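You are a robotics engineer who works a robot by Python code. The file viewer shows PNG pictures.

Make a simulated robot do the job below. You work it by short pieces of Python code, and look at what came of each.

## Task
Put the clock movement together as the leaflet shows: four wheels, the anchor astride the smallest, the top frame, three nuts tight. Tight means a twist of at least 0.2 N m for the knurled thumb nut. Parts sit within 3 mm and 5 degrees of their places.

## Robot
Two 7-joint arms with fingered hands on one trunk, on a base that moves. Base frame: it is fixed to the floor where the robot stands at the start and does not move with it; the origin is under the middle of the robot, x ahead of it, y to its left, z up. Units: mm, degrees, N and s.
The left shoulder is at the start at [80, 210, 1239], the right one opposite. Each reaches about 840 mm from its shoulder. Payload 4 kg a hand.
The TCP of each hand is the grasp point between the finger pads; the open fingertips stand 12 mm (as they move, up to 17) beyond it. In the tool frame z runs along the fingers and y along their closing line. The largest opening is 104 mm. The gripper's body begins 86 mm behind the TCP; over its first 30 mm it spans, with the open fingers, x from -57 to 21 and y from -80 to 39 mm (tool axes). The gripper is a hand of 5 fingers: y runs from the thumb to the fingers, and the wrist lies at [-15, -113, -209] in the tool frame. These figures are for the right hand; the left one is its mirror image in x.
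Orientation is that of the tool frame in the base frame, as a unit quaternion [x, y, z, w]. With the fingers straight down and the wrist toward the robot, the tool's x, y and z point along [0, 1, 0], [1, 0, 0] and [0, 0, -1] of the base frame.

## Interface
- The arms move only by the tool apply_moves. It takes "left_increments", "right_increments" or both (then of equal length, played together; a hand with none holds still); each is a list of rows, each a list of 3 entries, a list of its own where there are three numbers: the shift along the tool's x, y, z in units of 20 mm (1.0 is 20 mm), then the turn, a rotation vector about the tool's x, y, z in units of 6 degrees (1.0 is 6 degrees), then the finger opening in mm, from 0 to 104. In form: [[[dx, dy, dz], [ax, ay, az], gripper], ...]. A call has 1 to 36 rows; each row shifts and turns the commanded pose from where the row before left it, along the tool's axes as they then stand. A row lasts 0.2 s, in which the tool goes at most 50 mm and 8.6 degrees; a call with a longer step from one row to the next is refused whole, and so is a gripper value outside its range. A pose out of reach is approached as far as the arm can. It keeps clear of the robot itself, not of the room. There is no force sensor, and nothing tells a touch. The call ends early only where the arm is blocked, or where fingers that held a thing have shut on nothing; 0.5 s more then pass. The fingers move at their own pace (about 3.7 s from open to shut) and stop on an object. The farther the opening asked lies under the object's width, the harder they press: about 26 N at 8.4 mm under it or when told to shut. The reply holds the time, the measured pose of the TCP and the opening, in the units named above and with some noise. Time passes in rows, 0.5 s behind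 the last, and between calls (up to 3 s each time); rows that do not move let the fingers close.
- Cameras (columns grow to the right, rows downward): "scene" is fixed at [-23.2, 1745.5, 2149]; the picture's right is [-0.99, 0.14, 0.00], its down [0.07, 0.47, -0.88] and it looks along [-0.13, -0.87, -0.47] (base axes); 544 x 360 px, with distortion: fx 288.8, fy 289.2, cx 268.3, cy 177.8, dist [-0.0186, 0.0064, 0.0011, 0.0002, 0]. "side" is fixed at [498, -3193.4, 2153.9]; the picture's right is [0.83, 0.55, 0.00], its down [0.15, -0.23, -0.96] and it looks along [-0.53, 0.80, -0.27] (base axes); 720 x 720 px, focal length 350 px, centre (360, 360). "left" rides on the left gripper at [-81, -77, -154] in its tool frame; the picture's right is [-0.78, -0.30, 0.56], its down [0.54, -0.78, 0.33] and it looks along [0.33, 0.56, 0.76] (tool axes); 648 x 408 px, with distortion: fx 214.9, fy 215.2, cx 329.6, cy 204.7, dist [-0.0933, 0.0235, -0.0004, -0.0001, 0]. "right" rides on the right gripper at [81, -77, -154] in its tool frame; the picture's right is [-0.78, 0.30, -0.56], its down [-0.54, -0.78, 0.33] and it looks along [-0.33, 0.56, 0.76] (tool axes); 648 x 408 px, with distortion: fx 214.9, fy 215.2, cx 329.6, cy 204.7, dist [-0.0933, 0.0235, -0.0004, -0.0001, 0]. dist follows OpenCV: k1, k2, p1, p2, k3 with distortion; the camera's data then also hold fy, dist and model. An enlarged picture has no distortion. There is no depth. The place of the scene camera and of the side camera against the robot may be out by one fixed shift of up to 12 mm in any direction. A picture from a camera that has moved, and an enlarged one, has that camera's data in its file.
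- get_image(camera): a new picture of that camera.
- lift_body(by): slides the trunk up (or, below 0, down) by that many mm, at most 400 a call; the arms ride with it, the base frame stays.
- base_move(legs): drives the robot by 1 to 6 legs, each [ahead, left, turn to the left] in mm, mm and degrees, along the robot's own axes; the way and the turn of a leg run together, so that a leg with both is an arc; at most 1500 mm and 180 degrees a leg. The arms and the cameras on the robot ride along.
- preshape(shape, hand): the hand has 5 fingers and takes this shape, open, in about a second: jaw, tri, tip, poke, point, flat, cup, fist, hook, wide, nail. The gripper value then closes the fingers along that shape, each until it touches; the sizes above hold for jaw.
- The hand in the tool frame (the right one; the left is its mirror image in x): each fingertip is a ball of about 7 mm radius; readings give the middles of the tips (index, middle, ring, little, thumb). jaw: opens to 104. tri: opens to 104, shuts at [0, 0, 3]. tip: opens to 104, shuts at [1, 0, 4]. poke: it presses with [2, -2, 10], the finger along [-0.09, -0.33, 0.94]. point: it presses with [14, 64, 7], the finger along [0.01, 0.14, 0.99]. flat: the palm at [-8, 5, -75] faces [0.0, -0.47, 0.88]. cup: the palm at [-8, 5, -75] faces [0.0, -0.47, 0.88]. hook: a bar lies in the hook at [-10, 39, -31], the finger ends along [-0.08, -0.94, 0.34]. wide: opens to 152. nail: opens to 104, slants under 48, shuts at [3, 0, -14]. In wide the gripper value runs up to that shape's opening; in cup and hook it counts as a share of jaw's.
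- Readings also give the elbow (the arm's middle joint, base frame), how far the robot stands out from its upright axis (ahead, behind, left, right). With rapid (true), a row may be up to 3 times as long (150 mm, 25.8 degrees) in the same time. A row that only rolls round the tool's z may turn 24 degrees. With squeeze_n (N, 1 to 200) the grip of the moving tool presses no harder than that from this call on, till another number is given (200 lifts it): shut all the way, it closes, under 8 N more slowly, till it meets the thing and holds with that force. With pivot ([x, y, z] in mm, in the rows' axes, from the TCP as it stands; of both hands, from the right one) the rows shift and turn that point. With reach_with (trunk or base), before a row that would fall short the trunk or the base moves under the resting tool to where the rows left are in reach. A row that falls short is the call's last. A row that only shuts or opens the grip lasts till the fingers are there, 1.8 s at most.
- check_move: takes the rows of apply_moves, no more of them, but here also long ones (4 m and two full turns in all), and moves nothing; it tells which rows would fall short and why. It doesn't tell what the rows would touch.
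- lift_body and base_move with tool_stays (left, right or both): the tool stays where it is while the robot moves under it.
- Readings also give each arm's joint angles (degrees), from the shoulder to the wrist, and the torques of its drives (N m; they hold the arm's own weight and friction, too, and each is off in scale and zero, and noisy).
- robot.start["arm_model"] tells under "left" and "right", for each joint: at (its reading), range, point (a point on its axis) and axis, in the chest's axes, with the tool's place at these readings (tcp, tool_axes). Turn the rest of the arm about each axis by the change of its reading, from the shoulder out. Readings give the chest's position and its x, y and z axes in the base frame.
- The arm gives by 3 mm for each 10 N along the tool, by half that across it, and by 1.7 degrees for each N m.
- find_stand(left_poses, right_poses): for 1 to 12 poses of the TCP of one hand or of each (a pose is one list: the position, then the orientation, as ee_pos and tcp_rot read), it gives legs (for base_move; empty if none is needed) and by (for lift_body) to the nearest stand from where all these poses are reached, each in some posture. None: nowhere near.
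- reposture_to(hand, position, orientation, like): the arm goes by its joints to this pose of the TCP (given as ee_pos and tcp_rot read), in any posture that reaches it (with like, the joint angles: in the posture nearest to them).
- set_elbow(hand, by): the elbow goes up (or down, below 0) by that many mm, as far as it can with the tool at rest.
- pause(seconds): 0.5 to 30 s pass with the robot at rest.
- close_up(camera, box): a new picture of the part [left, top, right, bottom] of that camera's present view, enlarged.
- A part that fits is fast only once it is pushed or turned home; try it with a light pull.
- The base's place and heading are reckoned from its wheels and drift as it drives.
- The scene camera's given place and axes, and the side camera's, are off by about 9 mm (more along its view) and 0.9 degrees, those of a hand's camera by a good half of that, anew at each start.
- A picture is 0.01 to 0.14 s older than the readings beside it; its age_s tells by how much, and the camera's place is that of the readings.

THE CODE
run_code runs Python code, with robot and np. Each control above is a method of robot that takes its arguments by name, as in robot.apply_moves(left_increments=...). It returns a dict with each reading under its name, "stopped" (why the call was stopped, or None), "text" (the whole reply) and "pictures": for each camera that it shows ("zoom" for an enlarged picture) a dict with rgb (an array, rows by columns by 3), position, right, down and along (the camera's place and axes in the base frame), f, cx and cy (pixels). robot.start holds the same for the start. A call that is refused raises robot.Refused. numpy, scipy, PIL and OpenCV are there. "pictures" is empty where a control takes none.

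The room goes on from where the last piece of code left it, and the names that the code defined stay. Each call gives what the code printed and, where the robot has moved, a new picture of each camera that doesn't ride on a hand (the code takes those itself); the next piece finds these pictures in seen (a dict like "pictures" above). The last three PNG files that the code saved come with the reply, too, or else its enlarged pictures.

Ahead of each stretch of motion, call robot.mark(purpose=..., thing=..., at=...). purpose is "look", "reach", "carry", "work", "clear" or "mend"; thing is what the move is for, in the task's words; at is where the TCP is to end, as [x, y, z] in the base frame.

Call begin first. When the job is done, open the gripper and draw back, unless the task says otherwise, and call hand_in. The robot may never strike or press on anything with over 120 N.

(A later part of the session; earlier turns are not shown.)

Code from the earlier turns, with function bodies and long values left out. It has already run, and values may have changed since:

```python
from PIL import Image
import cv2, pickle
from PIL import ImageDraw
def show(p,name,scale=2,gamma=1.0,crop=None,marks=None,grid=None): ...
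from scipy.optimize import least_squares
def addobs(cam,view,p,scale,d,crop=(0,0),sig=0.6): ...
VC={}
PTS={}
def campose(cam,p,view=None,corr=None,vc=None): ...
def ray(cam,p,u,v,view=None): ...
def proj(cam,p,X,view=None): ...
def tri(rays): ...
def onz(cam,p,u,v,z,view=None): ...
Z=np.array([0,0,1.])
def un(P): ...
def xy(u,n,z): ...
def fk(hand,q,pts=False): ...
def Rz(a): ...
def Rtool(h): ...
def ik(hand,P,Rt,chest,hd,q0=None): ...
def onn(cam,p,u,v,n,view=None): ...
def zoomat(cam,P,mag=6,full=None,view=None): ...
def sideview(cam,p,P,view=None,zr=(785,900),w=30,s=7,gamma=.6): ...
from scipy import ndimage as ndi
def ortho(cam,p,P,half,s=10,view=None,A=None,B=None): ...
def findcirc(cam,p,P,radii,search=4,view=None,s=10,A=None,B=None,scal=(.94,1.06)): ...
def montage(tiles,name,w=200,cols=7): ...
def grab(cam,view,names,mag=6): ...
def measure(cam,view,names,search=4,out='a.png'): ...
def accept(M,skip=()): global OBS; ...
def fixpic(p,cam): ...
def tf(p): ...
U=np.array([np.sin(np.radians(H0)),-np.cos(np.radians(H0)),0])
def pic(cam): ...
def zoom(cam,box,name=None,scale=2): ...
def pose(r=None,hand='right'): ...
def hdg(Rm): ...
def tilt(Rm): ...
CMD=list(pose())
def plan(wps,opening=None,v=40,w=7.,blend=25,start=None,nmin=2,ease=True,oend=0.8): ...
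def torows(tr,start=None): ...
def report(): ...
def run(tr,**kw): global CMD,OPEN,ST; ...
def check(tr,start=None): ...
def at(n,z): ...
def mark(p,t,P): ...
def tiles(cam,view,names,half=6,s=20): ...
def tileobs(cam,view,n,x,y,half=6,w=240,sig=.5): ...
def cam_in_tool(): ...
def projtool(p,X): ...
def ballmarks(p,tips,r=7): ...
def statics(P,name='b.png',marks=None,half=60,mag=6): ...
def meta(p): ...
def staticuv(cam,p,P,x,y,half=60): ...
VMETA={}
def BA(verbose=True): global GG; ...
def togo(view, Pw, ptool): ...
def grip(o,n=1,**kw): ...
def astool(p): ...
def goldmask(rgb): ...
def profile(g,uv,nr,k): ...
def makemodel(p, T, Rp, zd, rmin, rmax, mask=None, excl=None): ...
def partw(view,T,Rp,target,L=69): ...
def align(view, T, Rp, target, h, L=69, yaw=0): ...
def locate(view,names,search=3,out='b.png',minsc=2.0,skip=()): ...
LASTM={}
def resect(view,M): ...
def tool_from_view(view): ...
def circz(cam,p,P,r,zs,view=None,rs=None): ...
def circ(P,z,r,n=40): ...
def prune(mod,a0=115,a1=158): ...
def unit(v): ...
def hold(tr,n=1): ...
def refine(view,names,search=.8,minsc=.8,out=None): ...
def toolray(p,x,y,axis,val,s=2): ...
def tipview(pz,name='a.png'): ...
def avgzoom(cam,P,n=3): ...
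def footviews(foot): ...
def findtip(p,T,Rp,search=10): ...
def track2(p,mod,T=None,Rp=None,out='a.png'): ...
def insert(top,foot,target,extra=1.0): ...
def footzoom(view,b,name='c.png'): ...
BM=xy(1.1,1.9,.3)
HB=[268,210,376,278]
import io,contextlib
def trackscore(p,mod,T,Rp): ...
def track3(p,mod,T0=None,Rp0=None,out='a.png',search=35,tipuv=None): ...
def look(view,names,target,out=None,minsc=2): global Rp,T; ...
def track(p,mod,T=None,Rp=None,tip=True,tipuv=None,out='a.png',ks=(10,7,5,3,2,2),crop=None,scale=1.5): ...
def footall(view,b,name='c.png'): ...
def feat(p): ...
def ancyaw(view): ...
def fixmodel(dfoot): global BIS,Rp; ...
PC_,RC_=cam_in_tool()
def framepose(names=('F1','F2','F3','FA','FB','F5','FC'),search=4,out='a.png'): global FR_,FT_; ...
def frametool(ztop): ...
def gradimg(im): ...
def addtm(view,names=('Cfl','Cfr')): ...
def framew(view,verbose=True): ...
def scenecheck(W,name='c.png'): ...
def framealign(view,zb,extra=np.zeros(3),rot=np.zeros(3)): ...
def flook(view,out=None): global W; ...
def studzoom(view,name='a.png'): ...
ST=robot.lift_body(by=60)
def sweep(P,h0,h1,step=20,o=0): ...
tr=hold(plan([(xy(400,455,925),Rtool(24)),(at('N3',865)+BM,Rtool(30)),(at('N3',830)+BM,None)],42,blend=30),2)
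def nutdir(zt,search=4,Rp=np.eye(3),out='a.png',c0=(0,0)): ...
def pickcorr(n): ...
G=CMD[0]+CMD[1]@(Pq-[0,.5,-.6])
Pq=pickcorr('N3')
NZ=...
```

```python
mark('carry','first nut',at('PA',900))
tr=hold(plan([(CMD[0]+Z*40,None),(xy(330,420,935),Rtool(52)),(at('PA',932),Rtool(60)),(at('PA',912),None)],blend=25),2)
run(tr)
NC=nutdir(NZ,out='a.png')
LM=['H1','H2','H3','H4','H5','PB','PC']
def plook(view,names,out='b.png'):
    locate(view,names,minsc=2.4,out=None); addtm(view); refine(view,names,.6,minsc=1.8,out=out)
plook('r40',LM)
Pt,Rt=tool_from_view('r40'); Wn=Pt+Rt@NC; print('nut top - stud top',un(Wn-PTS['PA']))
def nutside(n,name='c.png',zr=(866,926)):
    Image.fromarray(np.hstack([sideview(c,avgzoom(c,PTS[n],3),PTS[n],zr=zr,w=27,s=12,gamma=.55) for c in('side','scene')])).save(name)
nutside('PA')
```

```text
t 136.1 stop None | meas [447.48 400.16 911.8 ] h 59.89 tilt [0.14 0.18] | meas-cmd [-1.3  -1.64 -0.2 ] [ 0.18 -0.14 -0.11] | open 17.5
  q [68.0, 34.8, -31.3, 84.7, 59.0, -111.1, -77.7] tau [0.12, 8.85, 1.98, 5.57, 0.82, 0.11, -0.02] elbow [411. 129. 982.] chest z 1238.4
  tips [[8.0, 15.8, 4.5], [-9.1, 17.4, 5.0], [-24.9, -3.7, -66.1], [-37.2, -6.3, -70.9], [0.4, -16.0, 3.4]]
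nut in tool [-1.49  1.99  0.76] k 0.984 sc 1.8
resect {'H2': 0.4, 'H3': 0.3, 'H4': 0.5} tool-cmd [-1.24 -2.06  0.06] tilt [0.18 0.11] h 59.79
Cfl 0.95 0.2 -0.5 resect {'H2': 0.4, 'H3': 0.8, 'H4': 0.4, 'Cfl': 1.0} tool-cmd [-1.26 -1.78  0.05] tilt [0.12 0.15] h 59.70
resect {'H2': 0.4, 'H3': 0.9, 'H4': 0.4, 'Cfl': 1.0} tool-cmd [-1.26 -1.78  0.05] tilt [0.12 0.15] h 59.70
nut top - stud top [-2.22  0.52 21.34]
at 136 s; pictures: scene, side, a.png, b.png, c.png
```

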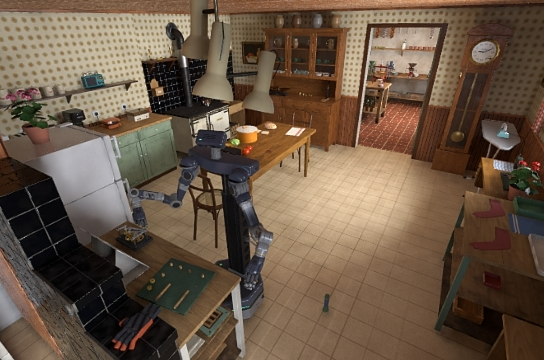

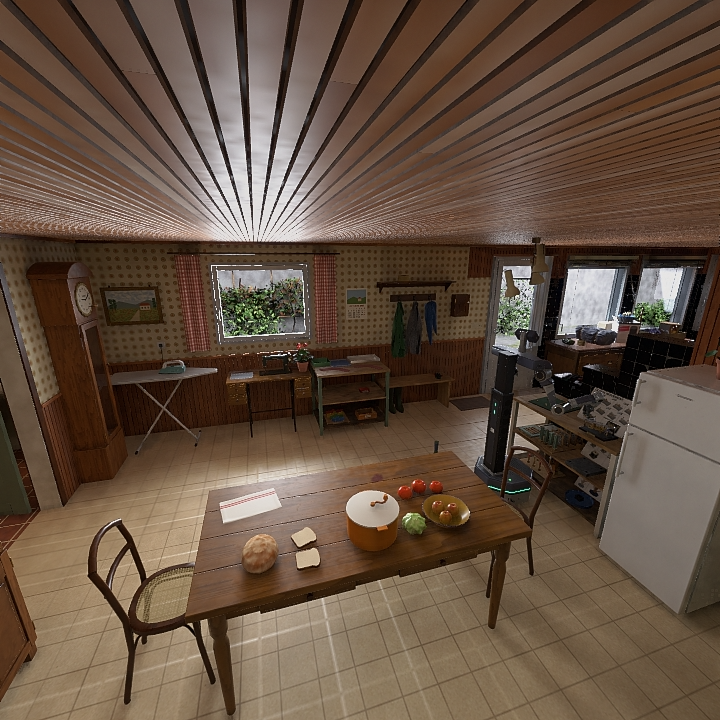

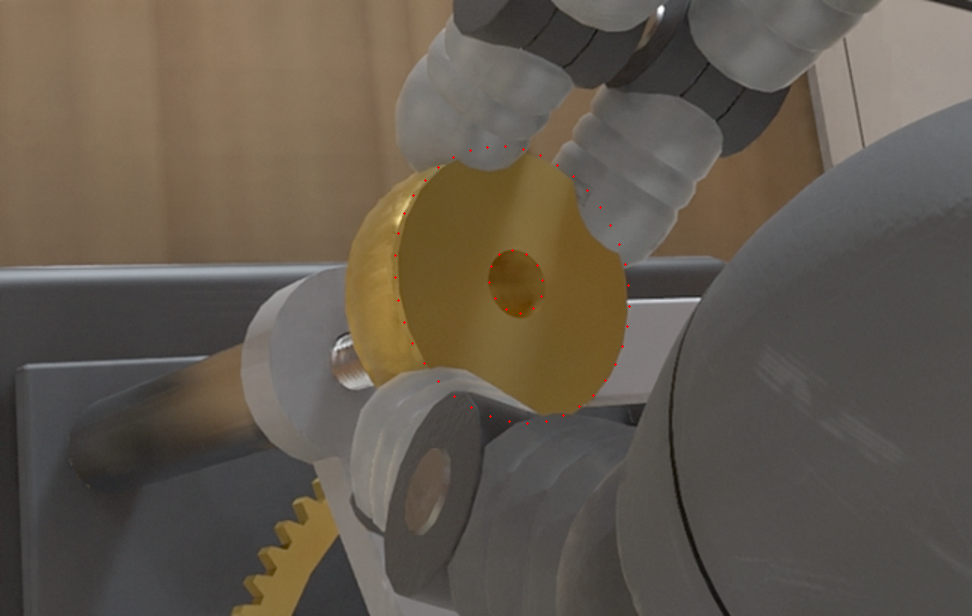

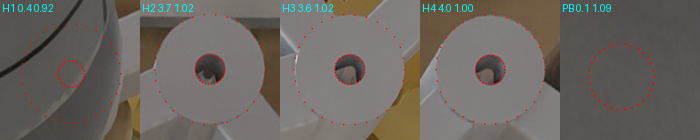

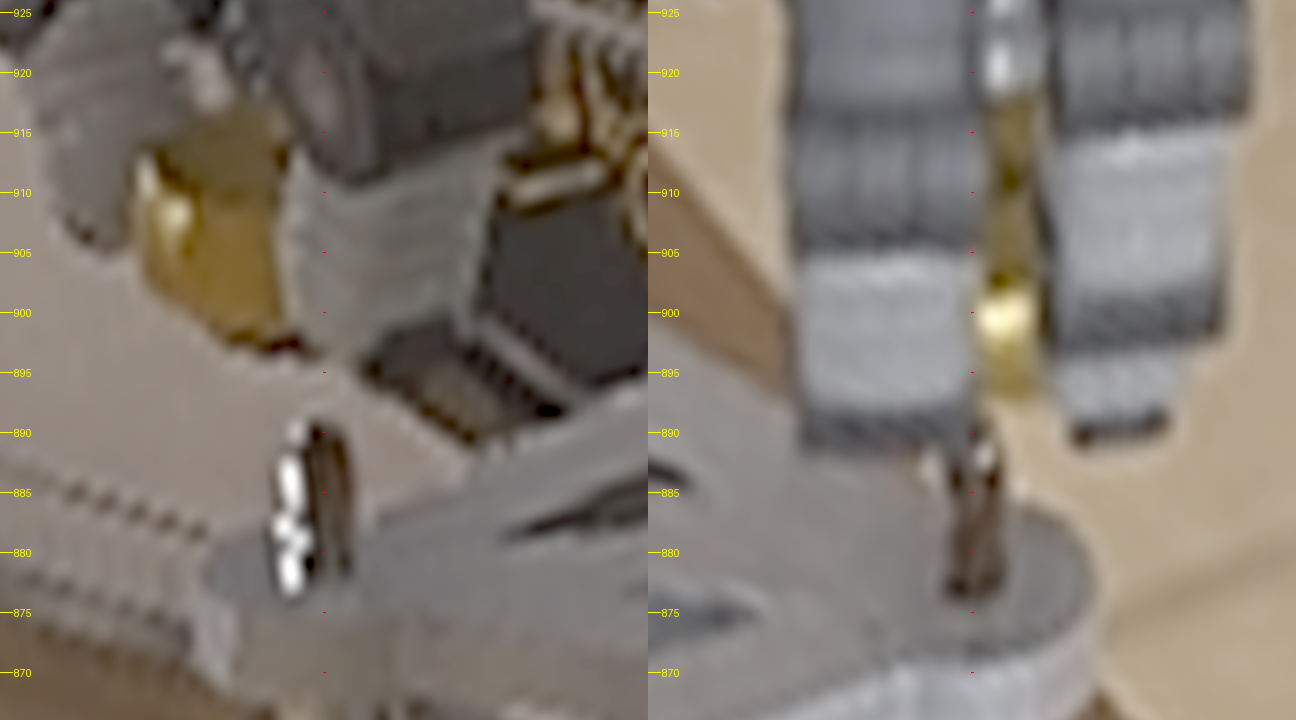

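```python
def nutfit(C,nrm=None,p=None,out='a.png',zprior=None,RO=13.6):
    if p is None:
        ps=[zoom('right',HB) for i in range(2)]; p=dict(ps[0]); p['rgb']=np.mean([q['rgb'] for q in ps],0).astype(np.uint8)
    g=ndi.gaussian_filter(np.sqrt(p['rgb'].astype(np.float32)/255),(.7,.7,0)); gm=goldmask(p['rgb'])
    x=np.r_[C,0,0] if nrm is None else np.r_[C,nrm]
    th=np.r_[np.linspace(0,2*np.pi,200,endpoint=False),np.linspace(0,2*np.pi,50,endpoint=False)]; rr=np.r_[[RO]*200,[3.15]*50]
    pts=lambda x,d=0:projtool(p,x[:3]+np.c_[(rr+d)*np.cos(th),(rr+d)*np.sin(th),0*th]@cv2.Rodrigues(np.radians([x[3],x[4],0.]))[0].T)
    for k in(7,5,3,2,2):
        uv=pts(x); nr=pts(x,.1)-uv; nr/=np.linalg.norm(nr,axis=1)[:,None]
        ts,d=profile(g,uv,nr,k); m=np.linalg.norm(d,axis=2); i=(m*np.exp(-.5*(ts/k)**2)).argmax(1); tgt=uv+ts[i][:,None]*nr; best=m[np.arange(len(i)),i]
        q=np.round(uv+np.where(rr>5,-2.5,3)[:,None]*nr).astype(int); ok=gm[q[:,1],q[:,0]]&(best>.012)
        s=least_squares(lambda x:np.r_[((pts(x)-tgt)*nr).sum(1)[ok],[(x[2]-zprior)*.5]*10 if zprior is not None else []],x,loss='soft_l1',f_scale=.4); x=s.x
    print('nut',x[:3],'tilt',x[3:],'n',ok.sum(),'med %.2f'%np.median(np.abs(s.fun)))
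    if out: u,v=projtool(p,x[:3])[0]; show(p,out,2.5,.65,crop=(u-190,v-125,u+130,v+125),marks=pts(x)[ok][::3].tolist())
    return x[:3],x[3:]
NC,NT=nutfit(NC)
def nutw(view,n):
    Pt,Rt=tool_from_view(view); Rn_=cv2.Rodrigues(np.radians([NT[0],NT[1],0.]))[0]; a=Rt@Rn_[:,2]; top=Pt+Rt@NC
    print('nut top-stud',un(top-PTS[n]),'bottom(14)-stud',un(top+14*a-PTS[n]),'tilt',np.degrees(un(a)[:2])); return top,a,Rn_
ntop,na,NR=nutw('r40','PA')
def nutover(name='c.png'):
    e1=np.cross(na,U);e1/=np.linalg.norm(e1);e2=np.cross(na,e1); X=[ntop+na*z+r*(e1*np.cos(t)+e2*np.sin(t)) for z,r in((0,13.6),(11,13.6),(0,3.1)) for t in np.linspace(0,6.28,30 if r>5 else 10)]; ims=[]
    for cam in('side','scene'):
        p=avgzoom(cam,ntop,3); u,v=proj(cam,p,ntop-Z*10); o,Rm=campose(cam,p); h=32*p['f']/((ntop-o)@Rm[:,2]); show(p,'/tmp/t.bmp',280/h,.55,crop=(u-h,v-h,u+h+1,v+h+1),marks=proj(cam,p,np.array(X)).tolist()); ims.append(np.array(Image.open('/tmp/t.bmp').crop((0,0,560,560))))
    Image.fromarray(np.hstack(ims)).save(name)
nutover()
```

```text
nut [-2.21  2.38  1.91] tilt [1.02 1.4 ] n 173 med 0.27
nut top-stud [-2.19  1.33 20.19] bottom(14)-stud [-2.12  0.95  6.2 ] tilt [ 0.29 -1.58]
at 136 s; pictures: a.png, c.png
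```

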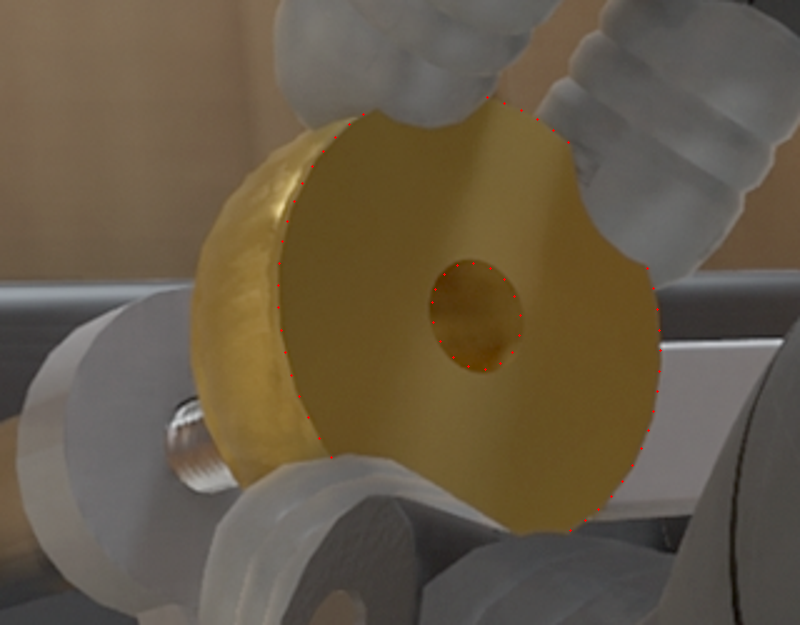

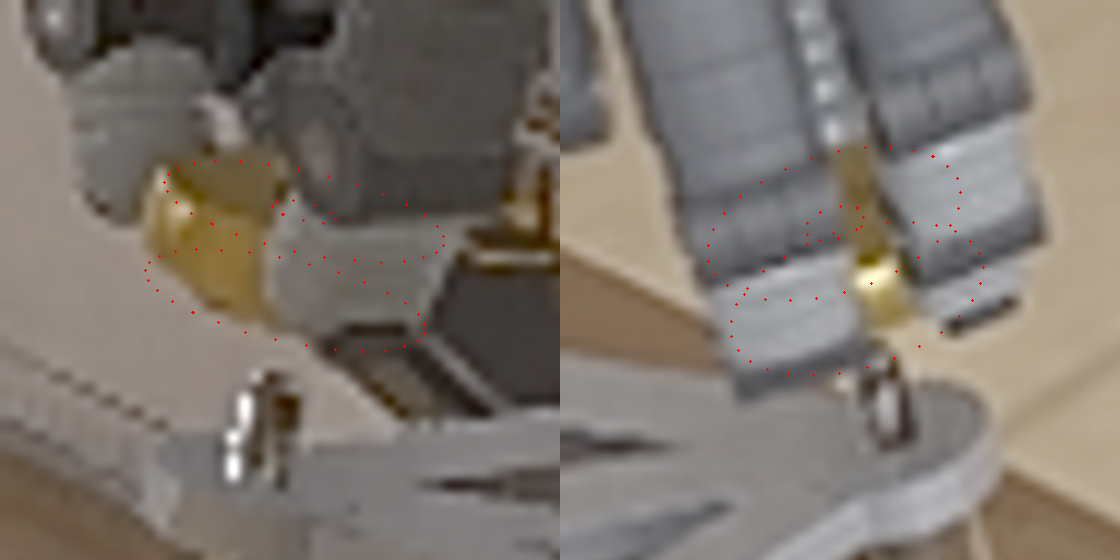

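```python
def nutfit(C,nrm=None,p=None,out='a.png',zprior=-1,RO=13.6):
    if p is None:
        ps=[zoom('right',HB) for i in range(2)]; p=dict(ps[0]); p['rgb']=np.mean([q['rgb'] for q in ps],0).astype(np.uint8)
    g=ndi.gaussian_filter(np.sqrt(p['rgb'].astype(np.float32)/255),(.7,.7,0)); gm=goldmask(p['rgb'])
    C=findcirc('tool',astool(p),np.array([C[0],C[1],zprior]),[13.55,3.1],4,A=np.array([-1.,0,0]),B=np.array([0,1.,0]))[0]
    x=np.r_[C[:2],0,0]
    th=np.r_[np.linspace(0,2*np.pi,200,endpoint=False),np.linspace(0,2*np.pi,50,endpoint=False)]; rr=np.r_[[RO]*200,[3.18]*50]
    pts=lambda x,d=0:projtool(p,np.r_[x[:2],zprior]+np.c_[(rr+d)*np.cos(th),(rr+d)*np.sin(th),0*th]@cv2.Rodrigues(np.radians([x[2],x[3],0.]))[0].T)
    for k in(5,4,3,2,2):
        uv=pts(x); nr=pts(x,.1)-uv; nr/=np.linalg.norm(nr,axis=1)[:,None]
        ts,d=profile(g,uv,nr,k); m=np.linalg.norm(d,axis=2); i=(m*np.exp(-.5*(ts/k)**2)).argmax(1); tgt=uv+ts[i][:,None]*nr; best=m[np.arange(len(i)),i]
        q=np.round(uv+np.where(rr>5,-2.5,3)[:,None]*nr).astype(int); ok=gm[q[:,1],q[:,0]]&(best>.012)
        s=least_squares(lambda x:((pts(x)-tgt)*nr).sum(1)[ok],x,loss='soft_l1',f_scale=.4); x=s.x
    C=np.r_[x[:2],zprior]; print('nut',C,'tilt',x[2:],'n',ok.sum(),'med %.2f'%np.median(np.abs(s.fun)))
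    if out: u,v=projtool(p,C)[0]; show(p,out,2.2,.65,crop=(u-190,v-125,u+130,v+125),marks=pts(x)[ok][::3].tolist())
    return C,x[2:]
NZ=-1.2; NC,NT=nutfit(NC,zprior=NZ,out=None); ntop,na,NR=nutw('r40','PA'); nutover()
```

```text
nut [-0.67  0.87 -1.2 ] tilt [1.8  2.98] n 168 med 0.51
nut top-stud [-1.67 -0.76 23.3 ] bottom(14)-stud [-1.63 -1.58  9.32] tilt [ 0.18 -3.34]
at 136 s; pictures: c.png
```

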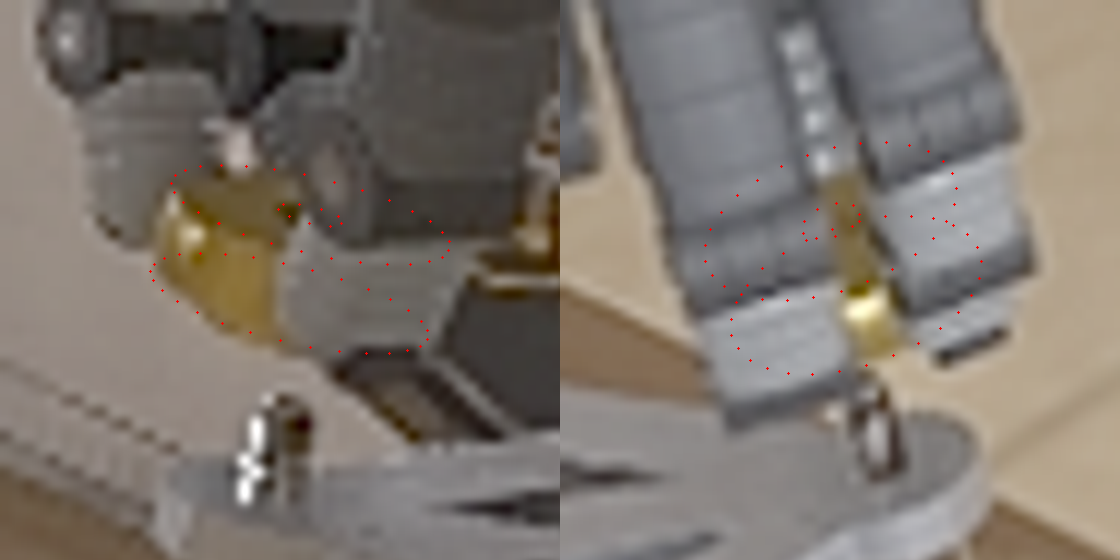

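```python
d=(PTS['PA']-(ntop+12*na))*[1,1,0]
run([(CMD[0]+d*.7-Z*3,CMD[1],0),(CMD[0]+d-Z*6,CMD[1],0),(CMD[0]+d-Z*8.5,CMD[1],0),(CMD[0]+d-Z*11,CMD[1],0),(CMD[0]+d-Z*13,CMD[1],0),(CMD[0]+d-Z*15,CMD[1],0)])
def nlook(view,n,names,out=None):
    global NC,NT,ntop,na,NR
    with contextlib.redirect_stdout(io.StringIO()): plook(view,names,out=None)
    resect(view,LASTM[view]); NC,NT=nutfit(NC,zprior=NZ,out=out); ntop,na,NR=nutw(view,n)
nlook('r41','PA',['H2','H3','H4'],'a.png'); nutside('PA',zr=(866,912))
```

```text
t 137.8 stop None | meas [449.02 399.93 896.7 ] h 59.89 tilt [0.07 0.09] | meas-cmd [-1.39 -3.33 -0.3 ] [ 0.09 -0.07 -0.11] | open 17.5
  q [71.0, 34.7, -36.2, 83.0, 60.2, -107.8, -78.9] tau [-0.15, 9.27, 2.19, 5.34, 0.77, 0.3, -0.09] elbow [416. 117. 983.] chest z 1238.6
  tips [[9.0, 15.0, 3.6], [-9.4, 16.3, 3.7], [-24.9, -3.7, -66.1], [-37.2, -6.3, -70.9], [0.4, -16.0, 3.4]]
resect {'H2': 0.7, 'H3': 0.6, 'H4': 0.4, 'Cfl': 1.3} tool-cmd [-1.5  -2.63  0.12] tilt [0.05 0.18] h 59.73
nut [-0.75  0.66 -1.2 ] tilt [1.73 3.03] n 166 med 0.50
nut top-stud [-0.07 -0.19  8.38] bottom(14)-stud [-0.06 -1.   -5.6 ] tilt [ 0.01 -3.31]
at 138 s; pictures: scene, side, a.png, c.png
```

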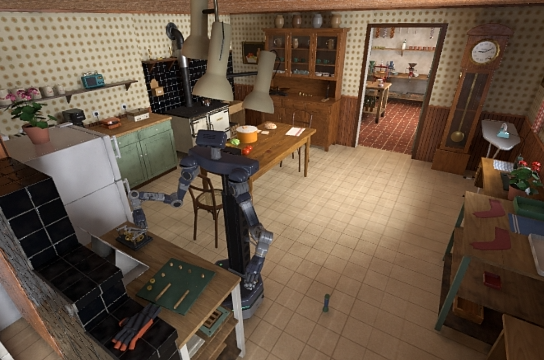

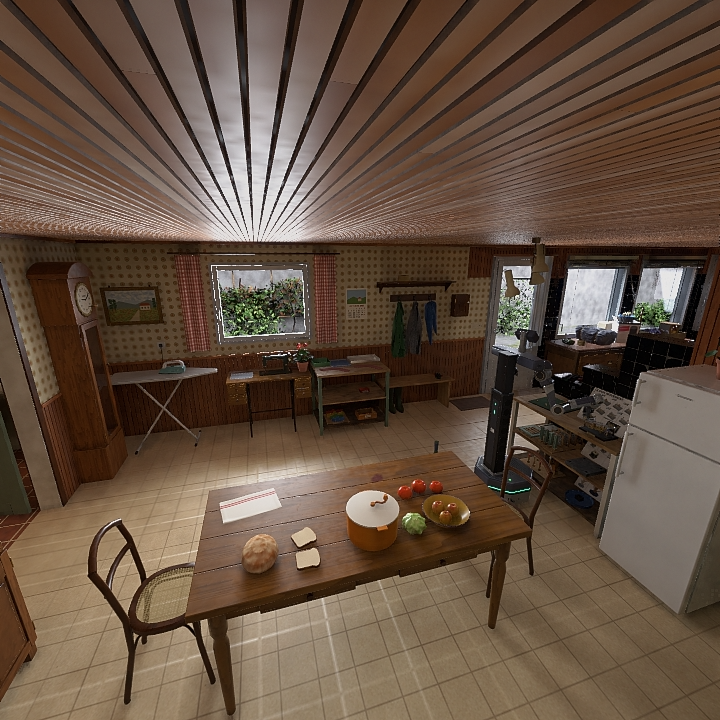

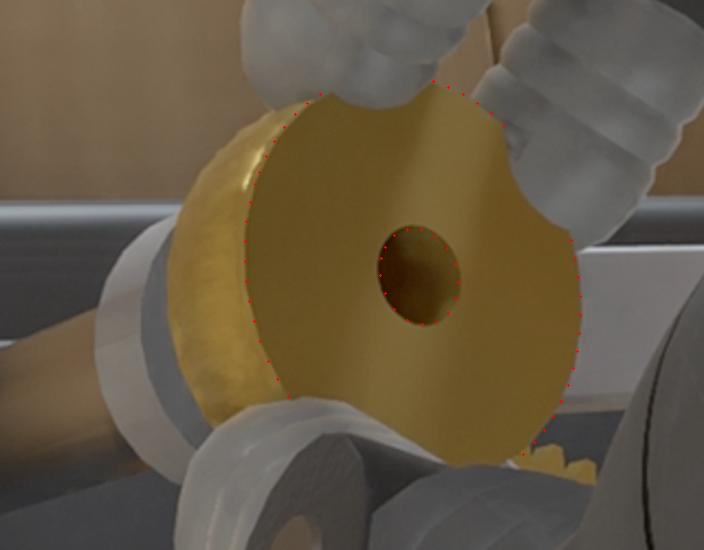

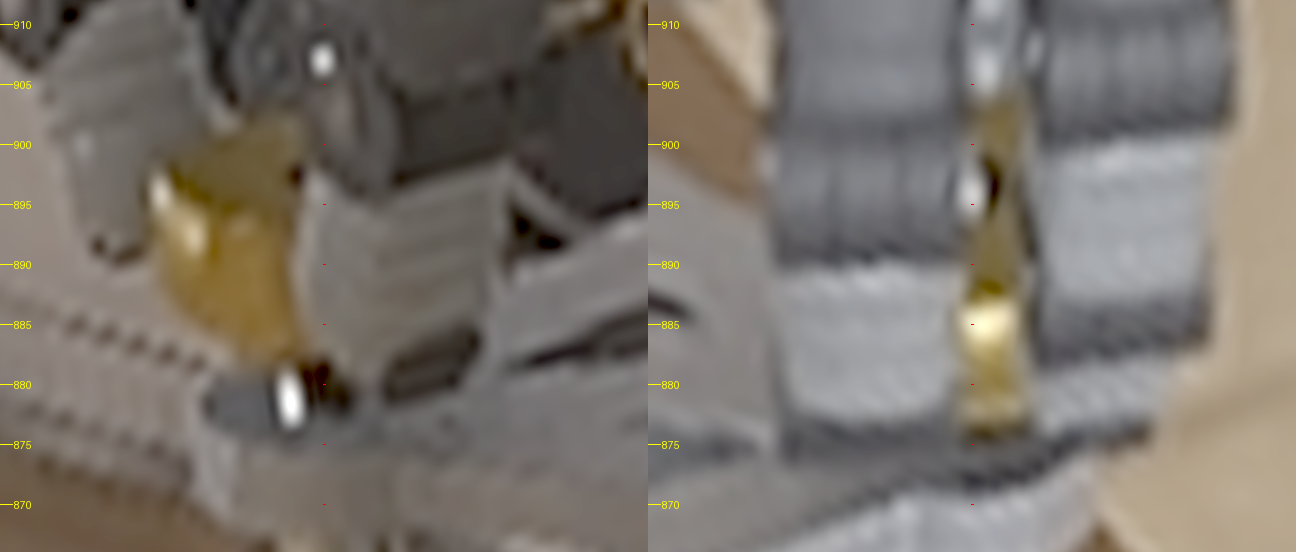

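```python
run([(CMD[0]+xy(0,.2,-2.2),CMD[1],0),(CMD[0]+xy(0,.4,-4.5),CMD[1],0)])
nlook('r42','PA',['H2','H3','H4'],None); nutside('PA',zr=(866,906))
```

```text
t 138.5 stop None | meas [449.57 400.82 893.8 ] h 59.89 tilt [0.14 0.18] | meas-cmd [-0.84 -2.84  1.3 ] [ 0.18 -0.14 -0.11] | open 17.8
  q [71.0, 34.5, -36.2, 82.6, 60.0, -107.4, -79.5] tau [-0.91, 8.36, 1.39, 4.44, 0.43, 0.65, -0.18] elbow [414. 121. 980.] chest z 1240.0
  tips [[9.3, 15.6, 2.9], [-10.0, 16.3, 3.2], [-24.9, -3.7, -66.1], [-37.2, -6.3, -70.9], [0.4, -16.7, 3.0]]
resect {'H2': 0.8, 'H3': 0.7, 'H4': 0.3, 'Cfl': 1.3} tool-cmd [-1.18 -2.99  1.75] tilt [0.08 0.24] h 59.70
nut [-0.91  0.56 -1.2 ] tilt [0.6  1.85] n 172 med 0.49
nut top-stud [ 0.42 -0.06  5.51] bottom(14)-stud [ 0.34 -0.47 -8.49] tilt [-0.34 -1.66]
at 139 s; pictures: scene, side, c.png
```

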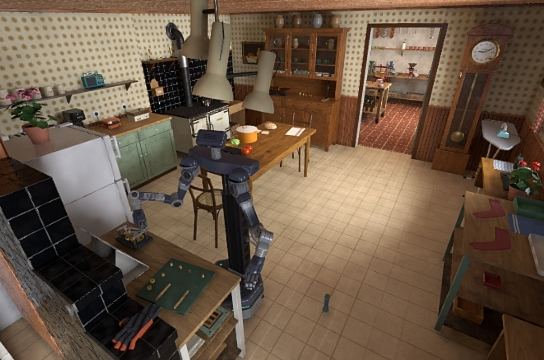

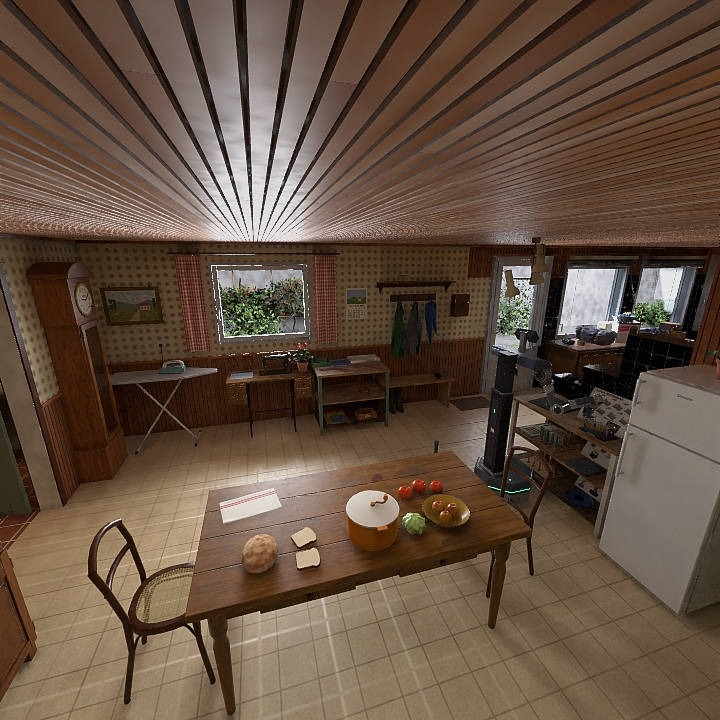

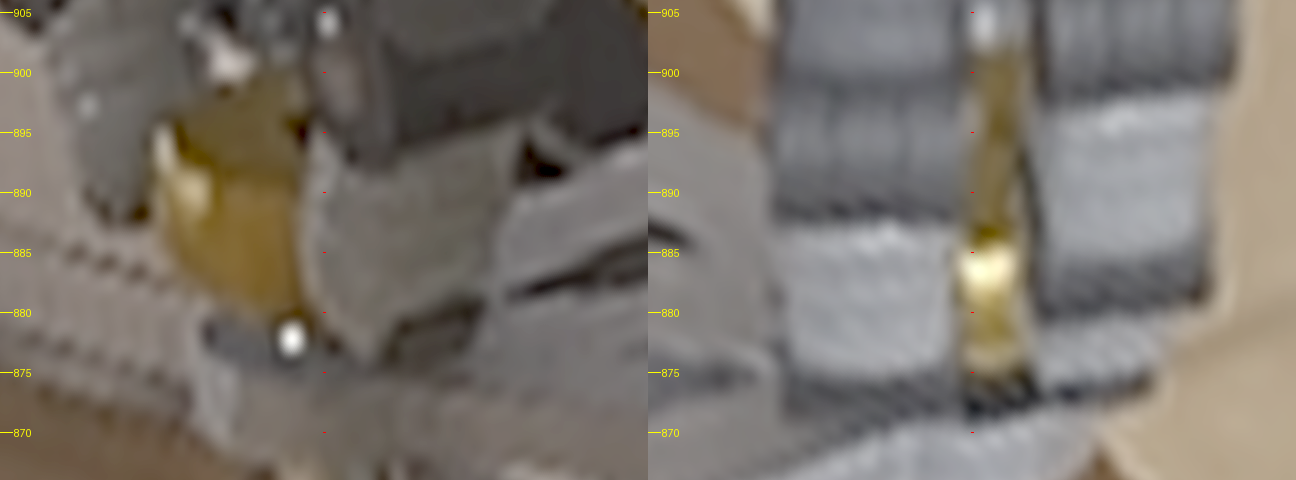

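```python
def rollplan(n,h1,z1,bias1,o,step=12,nc=None):
    nc=NC*[1,1,0] if nc is None else nc
    h0=hdg(CMD[1]); k=2
    while True:
        i=np.arange(k); vel=np.minimum(1,np.minimum(i+1,k-i)/2.)
        if vel.sum()*step>=abs(h1-h0): break
        k+=1
    s=np.cumsum(vel)/vel.sum(); A0=CMD[0]+CMD[1]@nc; A1=at(n,z1)-bias1
    return [(A0+(A1-A0)*t-Rz((h1-h0)*t)@CMD[1]@nc,Rz((h1-h0)*t)@CMD[1],o) for t in s]
mark('work','first nut',at('PA',891))
try: run(rollplan('PA',-30,CMD[0][2]-.3,xy(-.8,-1.2,0),0))
except robot.Refused as e: print('refused',e)
nlook('r43','PA',['H1','H2','H3','H4','H5','PB','PC'],'a.png'); nutside('PA',zr=(866,906))
```

```text
t 140.7 stop None | meas [448.75 401.43 894.4 ] h -29.75 tilt [0.29 0.49] | meas-cmd [ 0.25 -1.54  2.2 ] [ 0.49 -0.3   0.25] | open 17.8
  q [65.5, 5.3, -33.2, 114.8, 4.2, -81.6, -1.1] tau [-0.04, 2.98, 0.57, 5.13, -0.42, 0.13, -0.15] elbow [274.  76. 939.] chest z 1238.9
  tips [[9.0, 15.8, 3.8], [-8.5, 16.8, 3.0], [-24.9, -3.7, -66.1], [-37.2, -6.3, -70.9], [0.4, -16.7, 3.0]]
resect {'Cfl': 0.1} tool-cmd [-0.5  -1.63  2.6 ] tilt [0.4  0.44] h -29.84
nut [-0.41  0.57 -1.2 ] tilt [-0.81  0.23] n 167 med 0.71
nut top-stud [-0.14 -0.19  6.05] bottom(14)-stud [ 0.01  0.12 -7.94] tilt [0.6  1.25]
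at 141 s; pictures: scene, side, a.png, c.png
```

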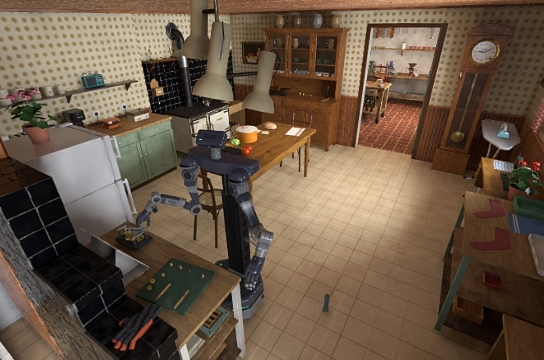

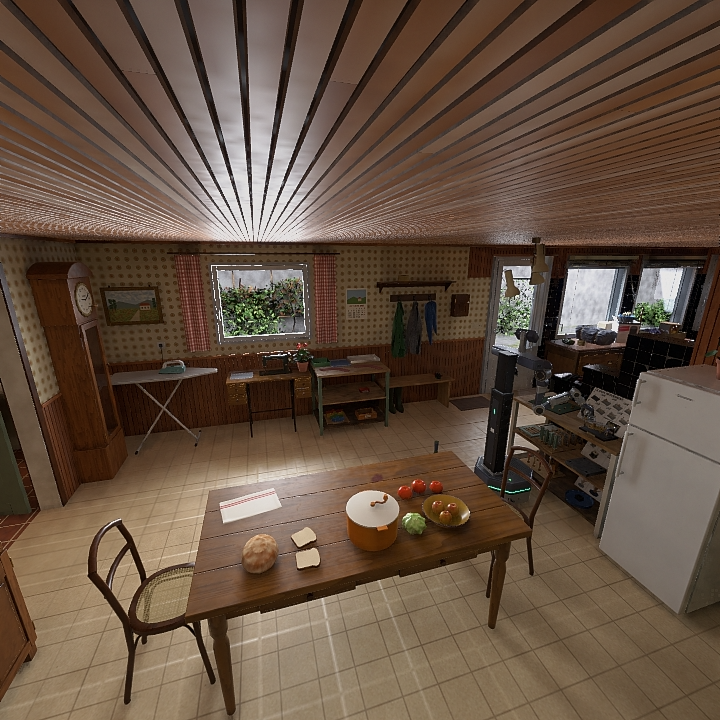

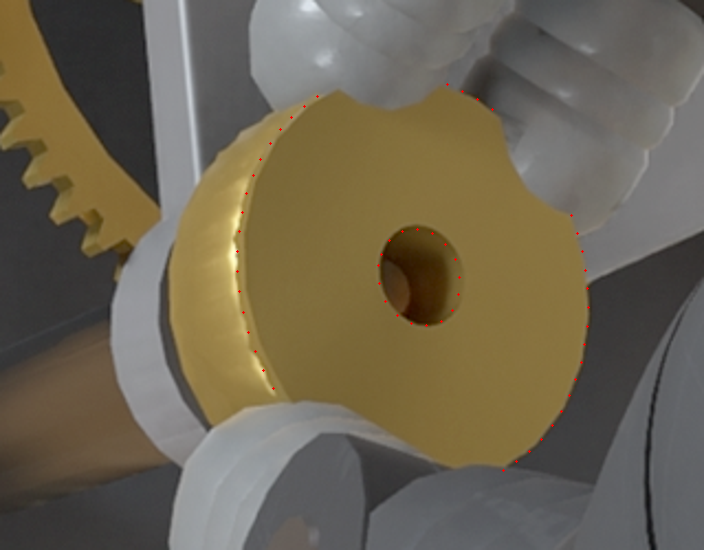

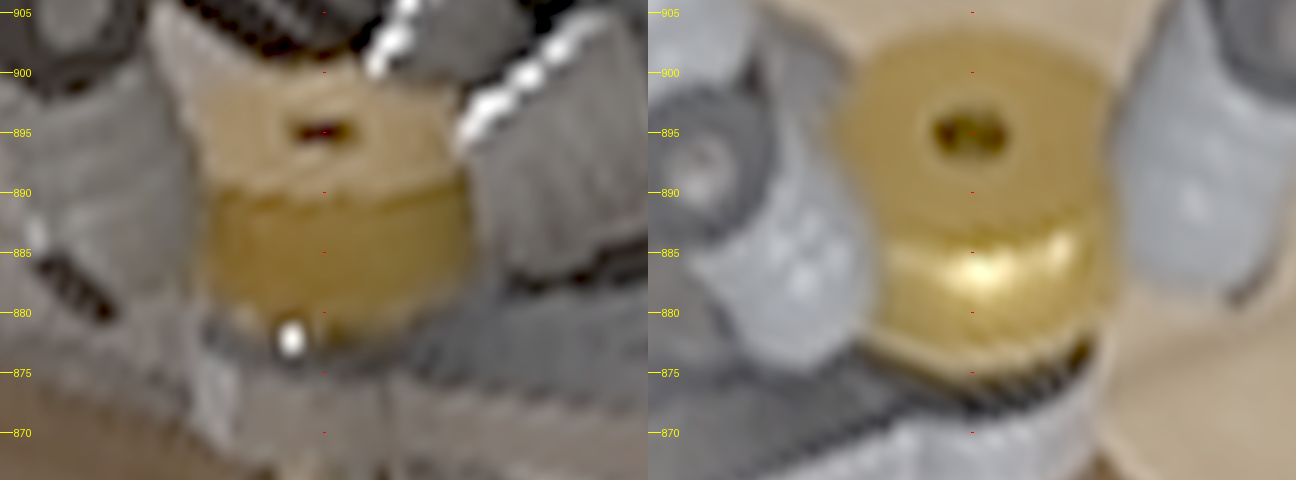

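```python
def nutz(n,z0,out='c.png'):
    # height of the nut's top face from the fixed cameras
    res={};ims=[]
    for cam in('side','scene'):
        p=avgzoom(cam,PTS[n],3); ims.append(sideview(cam,p,PTS[n],zr=(868,904),w=20,s=12,gamma=.55))
    p=zoom('right',HB); q=astool(p); C=findcirc('tool',q,np.array([NC[0],NC[1],NZ]),[3.18],5,A=np.array([-1.,0,0]),B=np.array([0,1.,0]))[0]
    d=unit(C-PC_); im=ortho('tool',q,C,5.4,40,None,d,np.array([d[1],-d[0],0])); I=Image.fromarray(((im/255.)**.45*255).astype(np.uint8)); dr=ImageDraw.Draw(I)
    tn=np.hypot(*(C-PC_)[:2])/(C-PC_)[2]
    for dep in range(-1,7): x=216+40*(1.95-dep*tn); dr.line([x,210,x,222],fill=(255,0,0)); dr.text((x-2,225),str(dep),fill=(0,255,255))
    print('hole in tool',C); ims.append(np.array(I)[:432]); Image.fromarray(np.hstack([i[:432] for i in ims])).save(out)
run(rollplan('PA',-135,CMD[0][2]+.2,xy(-.5,-1.0,0),0))
nutz('PA',894)
```

```text
t 143.3 stop None | meas [449.46 402.59 892.5 ] h -134.98 tilt [0.26 0.56] | meas-cmd [ 0.29 -0.9   0.1 ] [ 0.56 -0.26  0.02] | open 17.7
  q [-12.0, 34.2, 37.9, 83.6, -61.3, -115.1, 90.3] tau [-0.98, 5.89, -0.73, 3.98, -0.27, -1.92, -0.38] elbow [217. 229. 979.] chest z 1238.8
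  tips [[8.8, 16.0, 4.2], [-9.6, 16.1, 2.6], [-24.9, -3.7, -66.1], [-37.2, -6.3, -70.9], [0.6, -17.3, 3.0]]
hole in tool [ 0.13  0.55 -1.2 ]
at 143 s; pictures: scene, side, c.png
```

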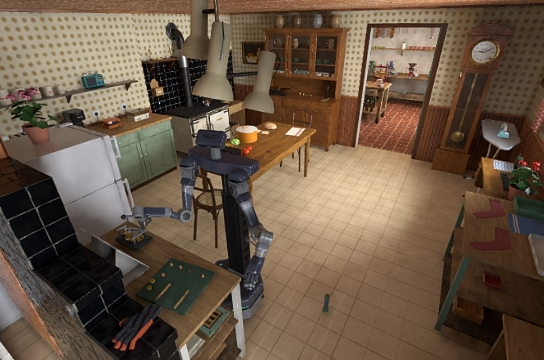

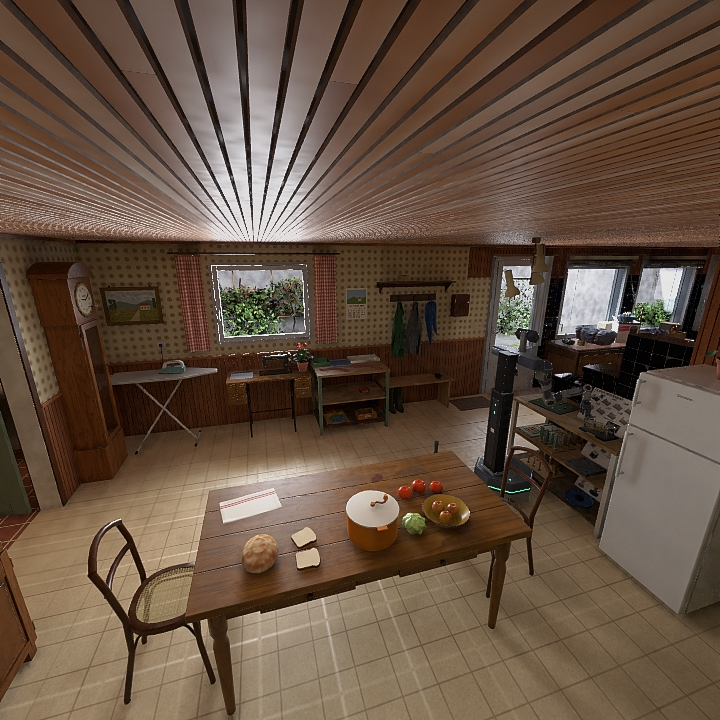

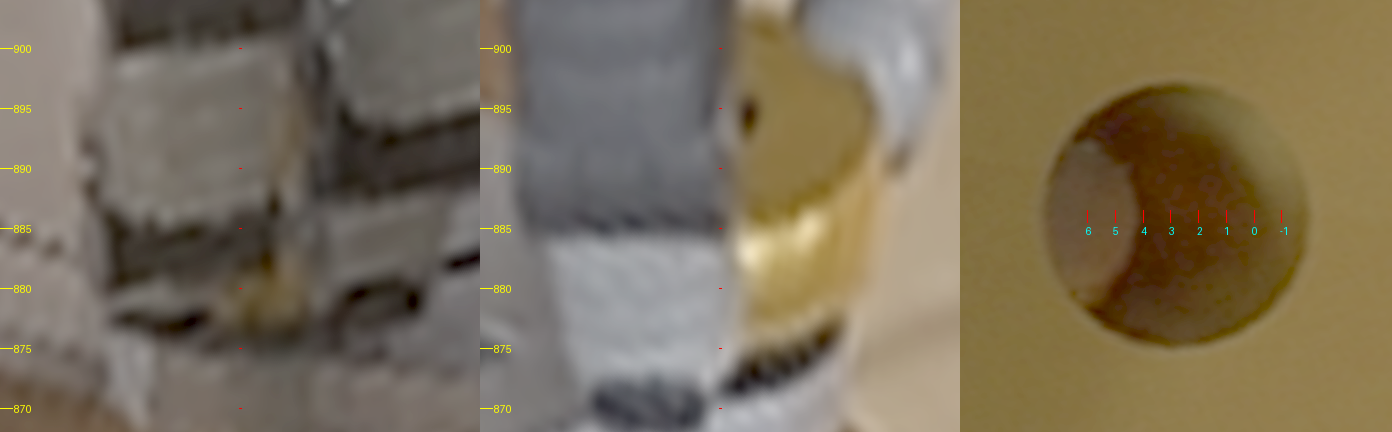

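```python
NC=np.array([-.3,.6,NZ])
def back(n,h,z,bias,o=38,step=20):
    return run([(CMD[0],CMD[1],o)]+rollplan(n,h,z,bias,o,step))
def stroke(n,h,z,bias,step=15,**kw):
    return run([(CMD[0],CMD[1],0)]+rollplan(n,h,z,bias,0,step),**kw)
if back('PA',90,892.8,xy(-1.3,-2.3,0)):
    nutz('PA',894,'a.png')
    stroke('PA',-120,891.8,xy(-.3,-1,0))
    nutz('PA',894)
```

```text
t 148.2 stop None | meas [449.89 402.71 891.6 ] h 90.01 tilt [0.25 0.27] | meas-cmd [-0.78 -1.09 -1.2 ] [ 0.27 -0.25  0.01] | open 37.5
  q [65.7, 44.5, -42.4, 69.6, 66.2, -115.7, -102.6] tau [-0.44, 10.13, 2.67, 5.19, 0.68, -0.21, 0.0] elbow [ 450.  149. 1013.] chest z 1240.0
  tips [[7.1, 26.0, 4.4], [-8.9, 25.8, 4.6], [-24.6, -7.8, -56.3], [-36.8, -9.0, -62.0], [0.5, -26.3, 3.4]]
hole in tool [-0.97  1.27 -1.2 ]
t 153.2 stop None | meas [447.66 402.2  891.7 ] h -119.77 tilt [0.22 0.27] | meas-cmd [-1.04 -1.16 -0.1 ] [ 0.27 -0.22  0.23] | open 16.8
  q [-1.7, 25.4, 18.5, 90.2, -49.5, -115.1, 83.3] tau [0.24, 7.53, -0.66, 5.32, -1.11, -0.83, -0.09] elbow [251. 192. 960.] chest z 1238.8
  tips [[8.7, 16.8, 3.6], [-10.3, 16.3, 4.0], [-25.5, -4.5, -66.7], [-36.5, -5.4, -71.2], [1.4, -15.0, 3.7]]
hole in tool [-0.31  2.97 -1.2 ]
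at 153 s; pictures: scene, side, a.png, c.png
```

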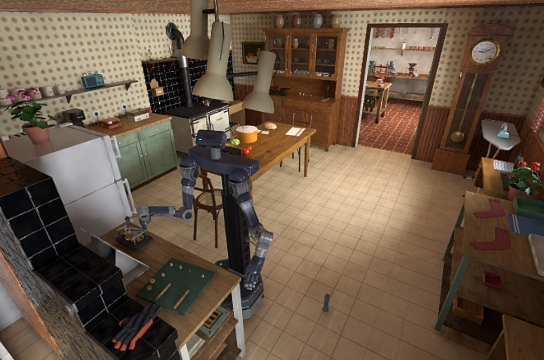

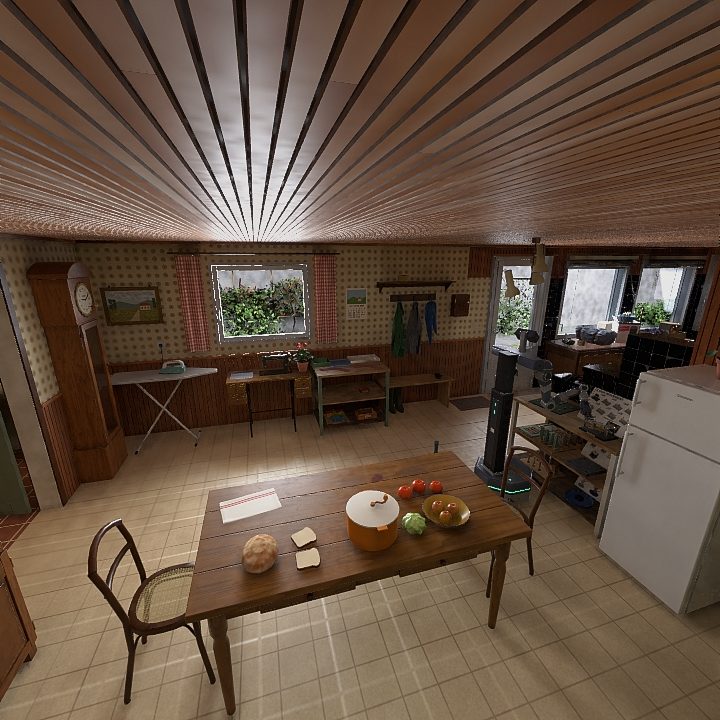

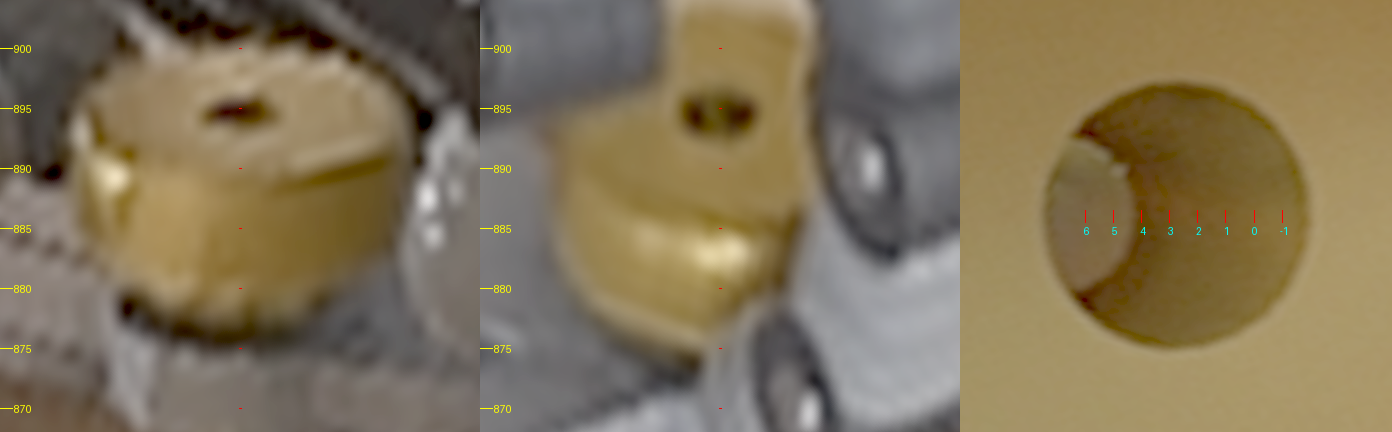

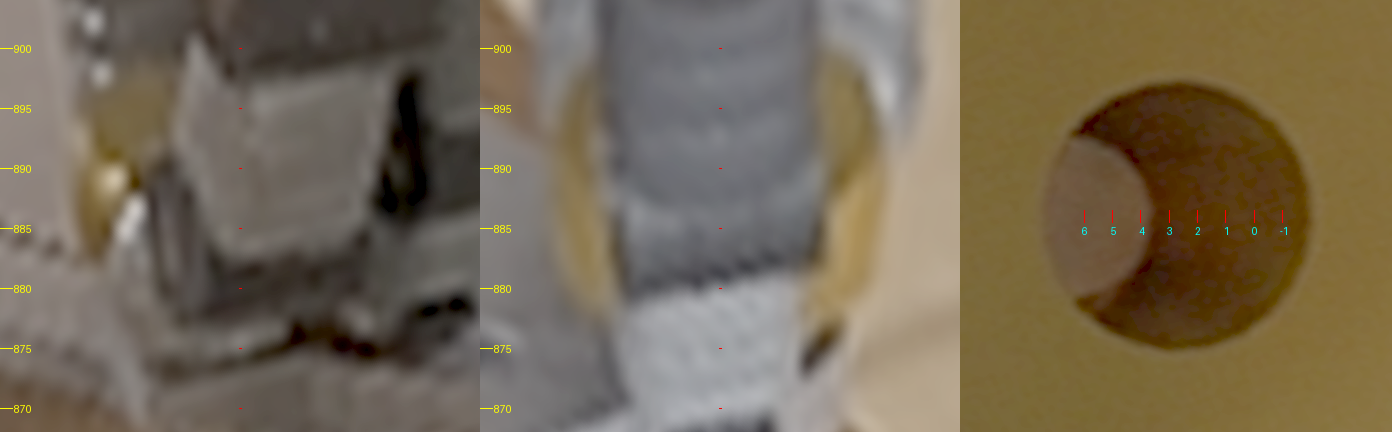

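```python
TL=[]
def depth(lbl=''):
    p=zoom('right',HB); q=astool(p); C=findcirc('tool',q,np.array([NC[0],NC[1],NZ]),[13.55,3.18,3.18],5,A=np.array([-1.,0,0]),B=np.array([0,1.,0]))[0]
    C=findcirc('tool',q,C,[3.2],.6,A=np.array([-1.,0,0]),B=np.array([0,1.,0]),s=20)[0]
    d=unit(C-PC_); im=ortho('tool',q,C,4,40,None,d,np.array([d[1],-d[0],0])); I=Image.fromarray(((im/255.)**.45*255).astype(np.uint8)); dr=ImageDraw.Draw(I)
    tn=np.hypot(*(C-PC_)[:2])/(C-PC_)[2]
    for dep in range(-1,7): x=160+40*(1.95-dep*tn); dr.line([x,154,x,166],fill=(255,0,0)); dr.text((x-2,169),str(dep),fill=(0,255,255))
    TL.append((lbl+' h%.0f'%hdg(CMD[1]),np.array(I))); print('hole in tool',C); return p
def ok_(): return not ST['stopped']
NC=np.array([-.3,1.3,NZ])
if back('PA',80,892.6,xy(-1.3,-2.0,0)):
    stroke('PA',-110,891.4,xy(-.6,-1,0)); depth('3')
montage(TL[-4:],'a.png',320,4)
```

```text
t 157.5 stop None | meas [450.65 401.25 891.5 ] h 80.24 tilt [-0.09  0.31] | meas-cmd [-0.65 -2.03 -1.1 ] [0.31 0.09 0.24] | open 37.2
  q [64.2, 39.8, -33.7, 73.4, 60.6, -115.7, -96.5] tau [-0.56, 10.74, 1.97, 5.03, 0.7, 0.06, -0.07] elbow [425. 149. 998.] chest z 1238.0
  tips [[9.0, 25.9, 5.1], [-9.0, 26.4, 4.2], [-24.9, -6.8, -55.5], [-36.5, -8.8, -62.1], [-0.1, -26.9, 2.9]]
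t 162.0 stop None | meas [448.1  402.32 890.7 ] h -110.17 tilt [0.38 0.16] | meas-cmd [-0.16 -1.21 -0.7 ] [ 0.16 -0.38 -0.17] | open 17.3
  q [14.3, 21.1, -3.1, 94.7, -40.2, -115.2, 80.6] tau [-0.59, 6.86, -0.42, 5.34, -0.58, -0.96, -0.17] elbow [284. 167. 950.] chest z 1240.0
  tips [[9.6, 16.4, 4.2], [-7.5, 16.2, 4.2], [-25.1, -5.5, -65.7], [-37.0, -6.0, -70.0], [1.0, -15.9, 2.8]]
hole in tool [-0.24  2.3  -1.2 ]
at 162 s; pictures: scene, side, a.png
```

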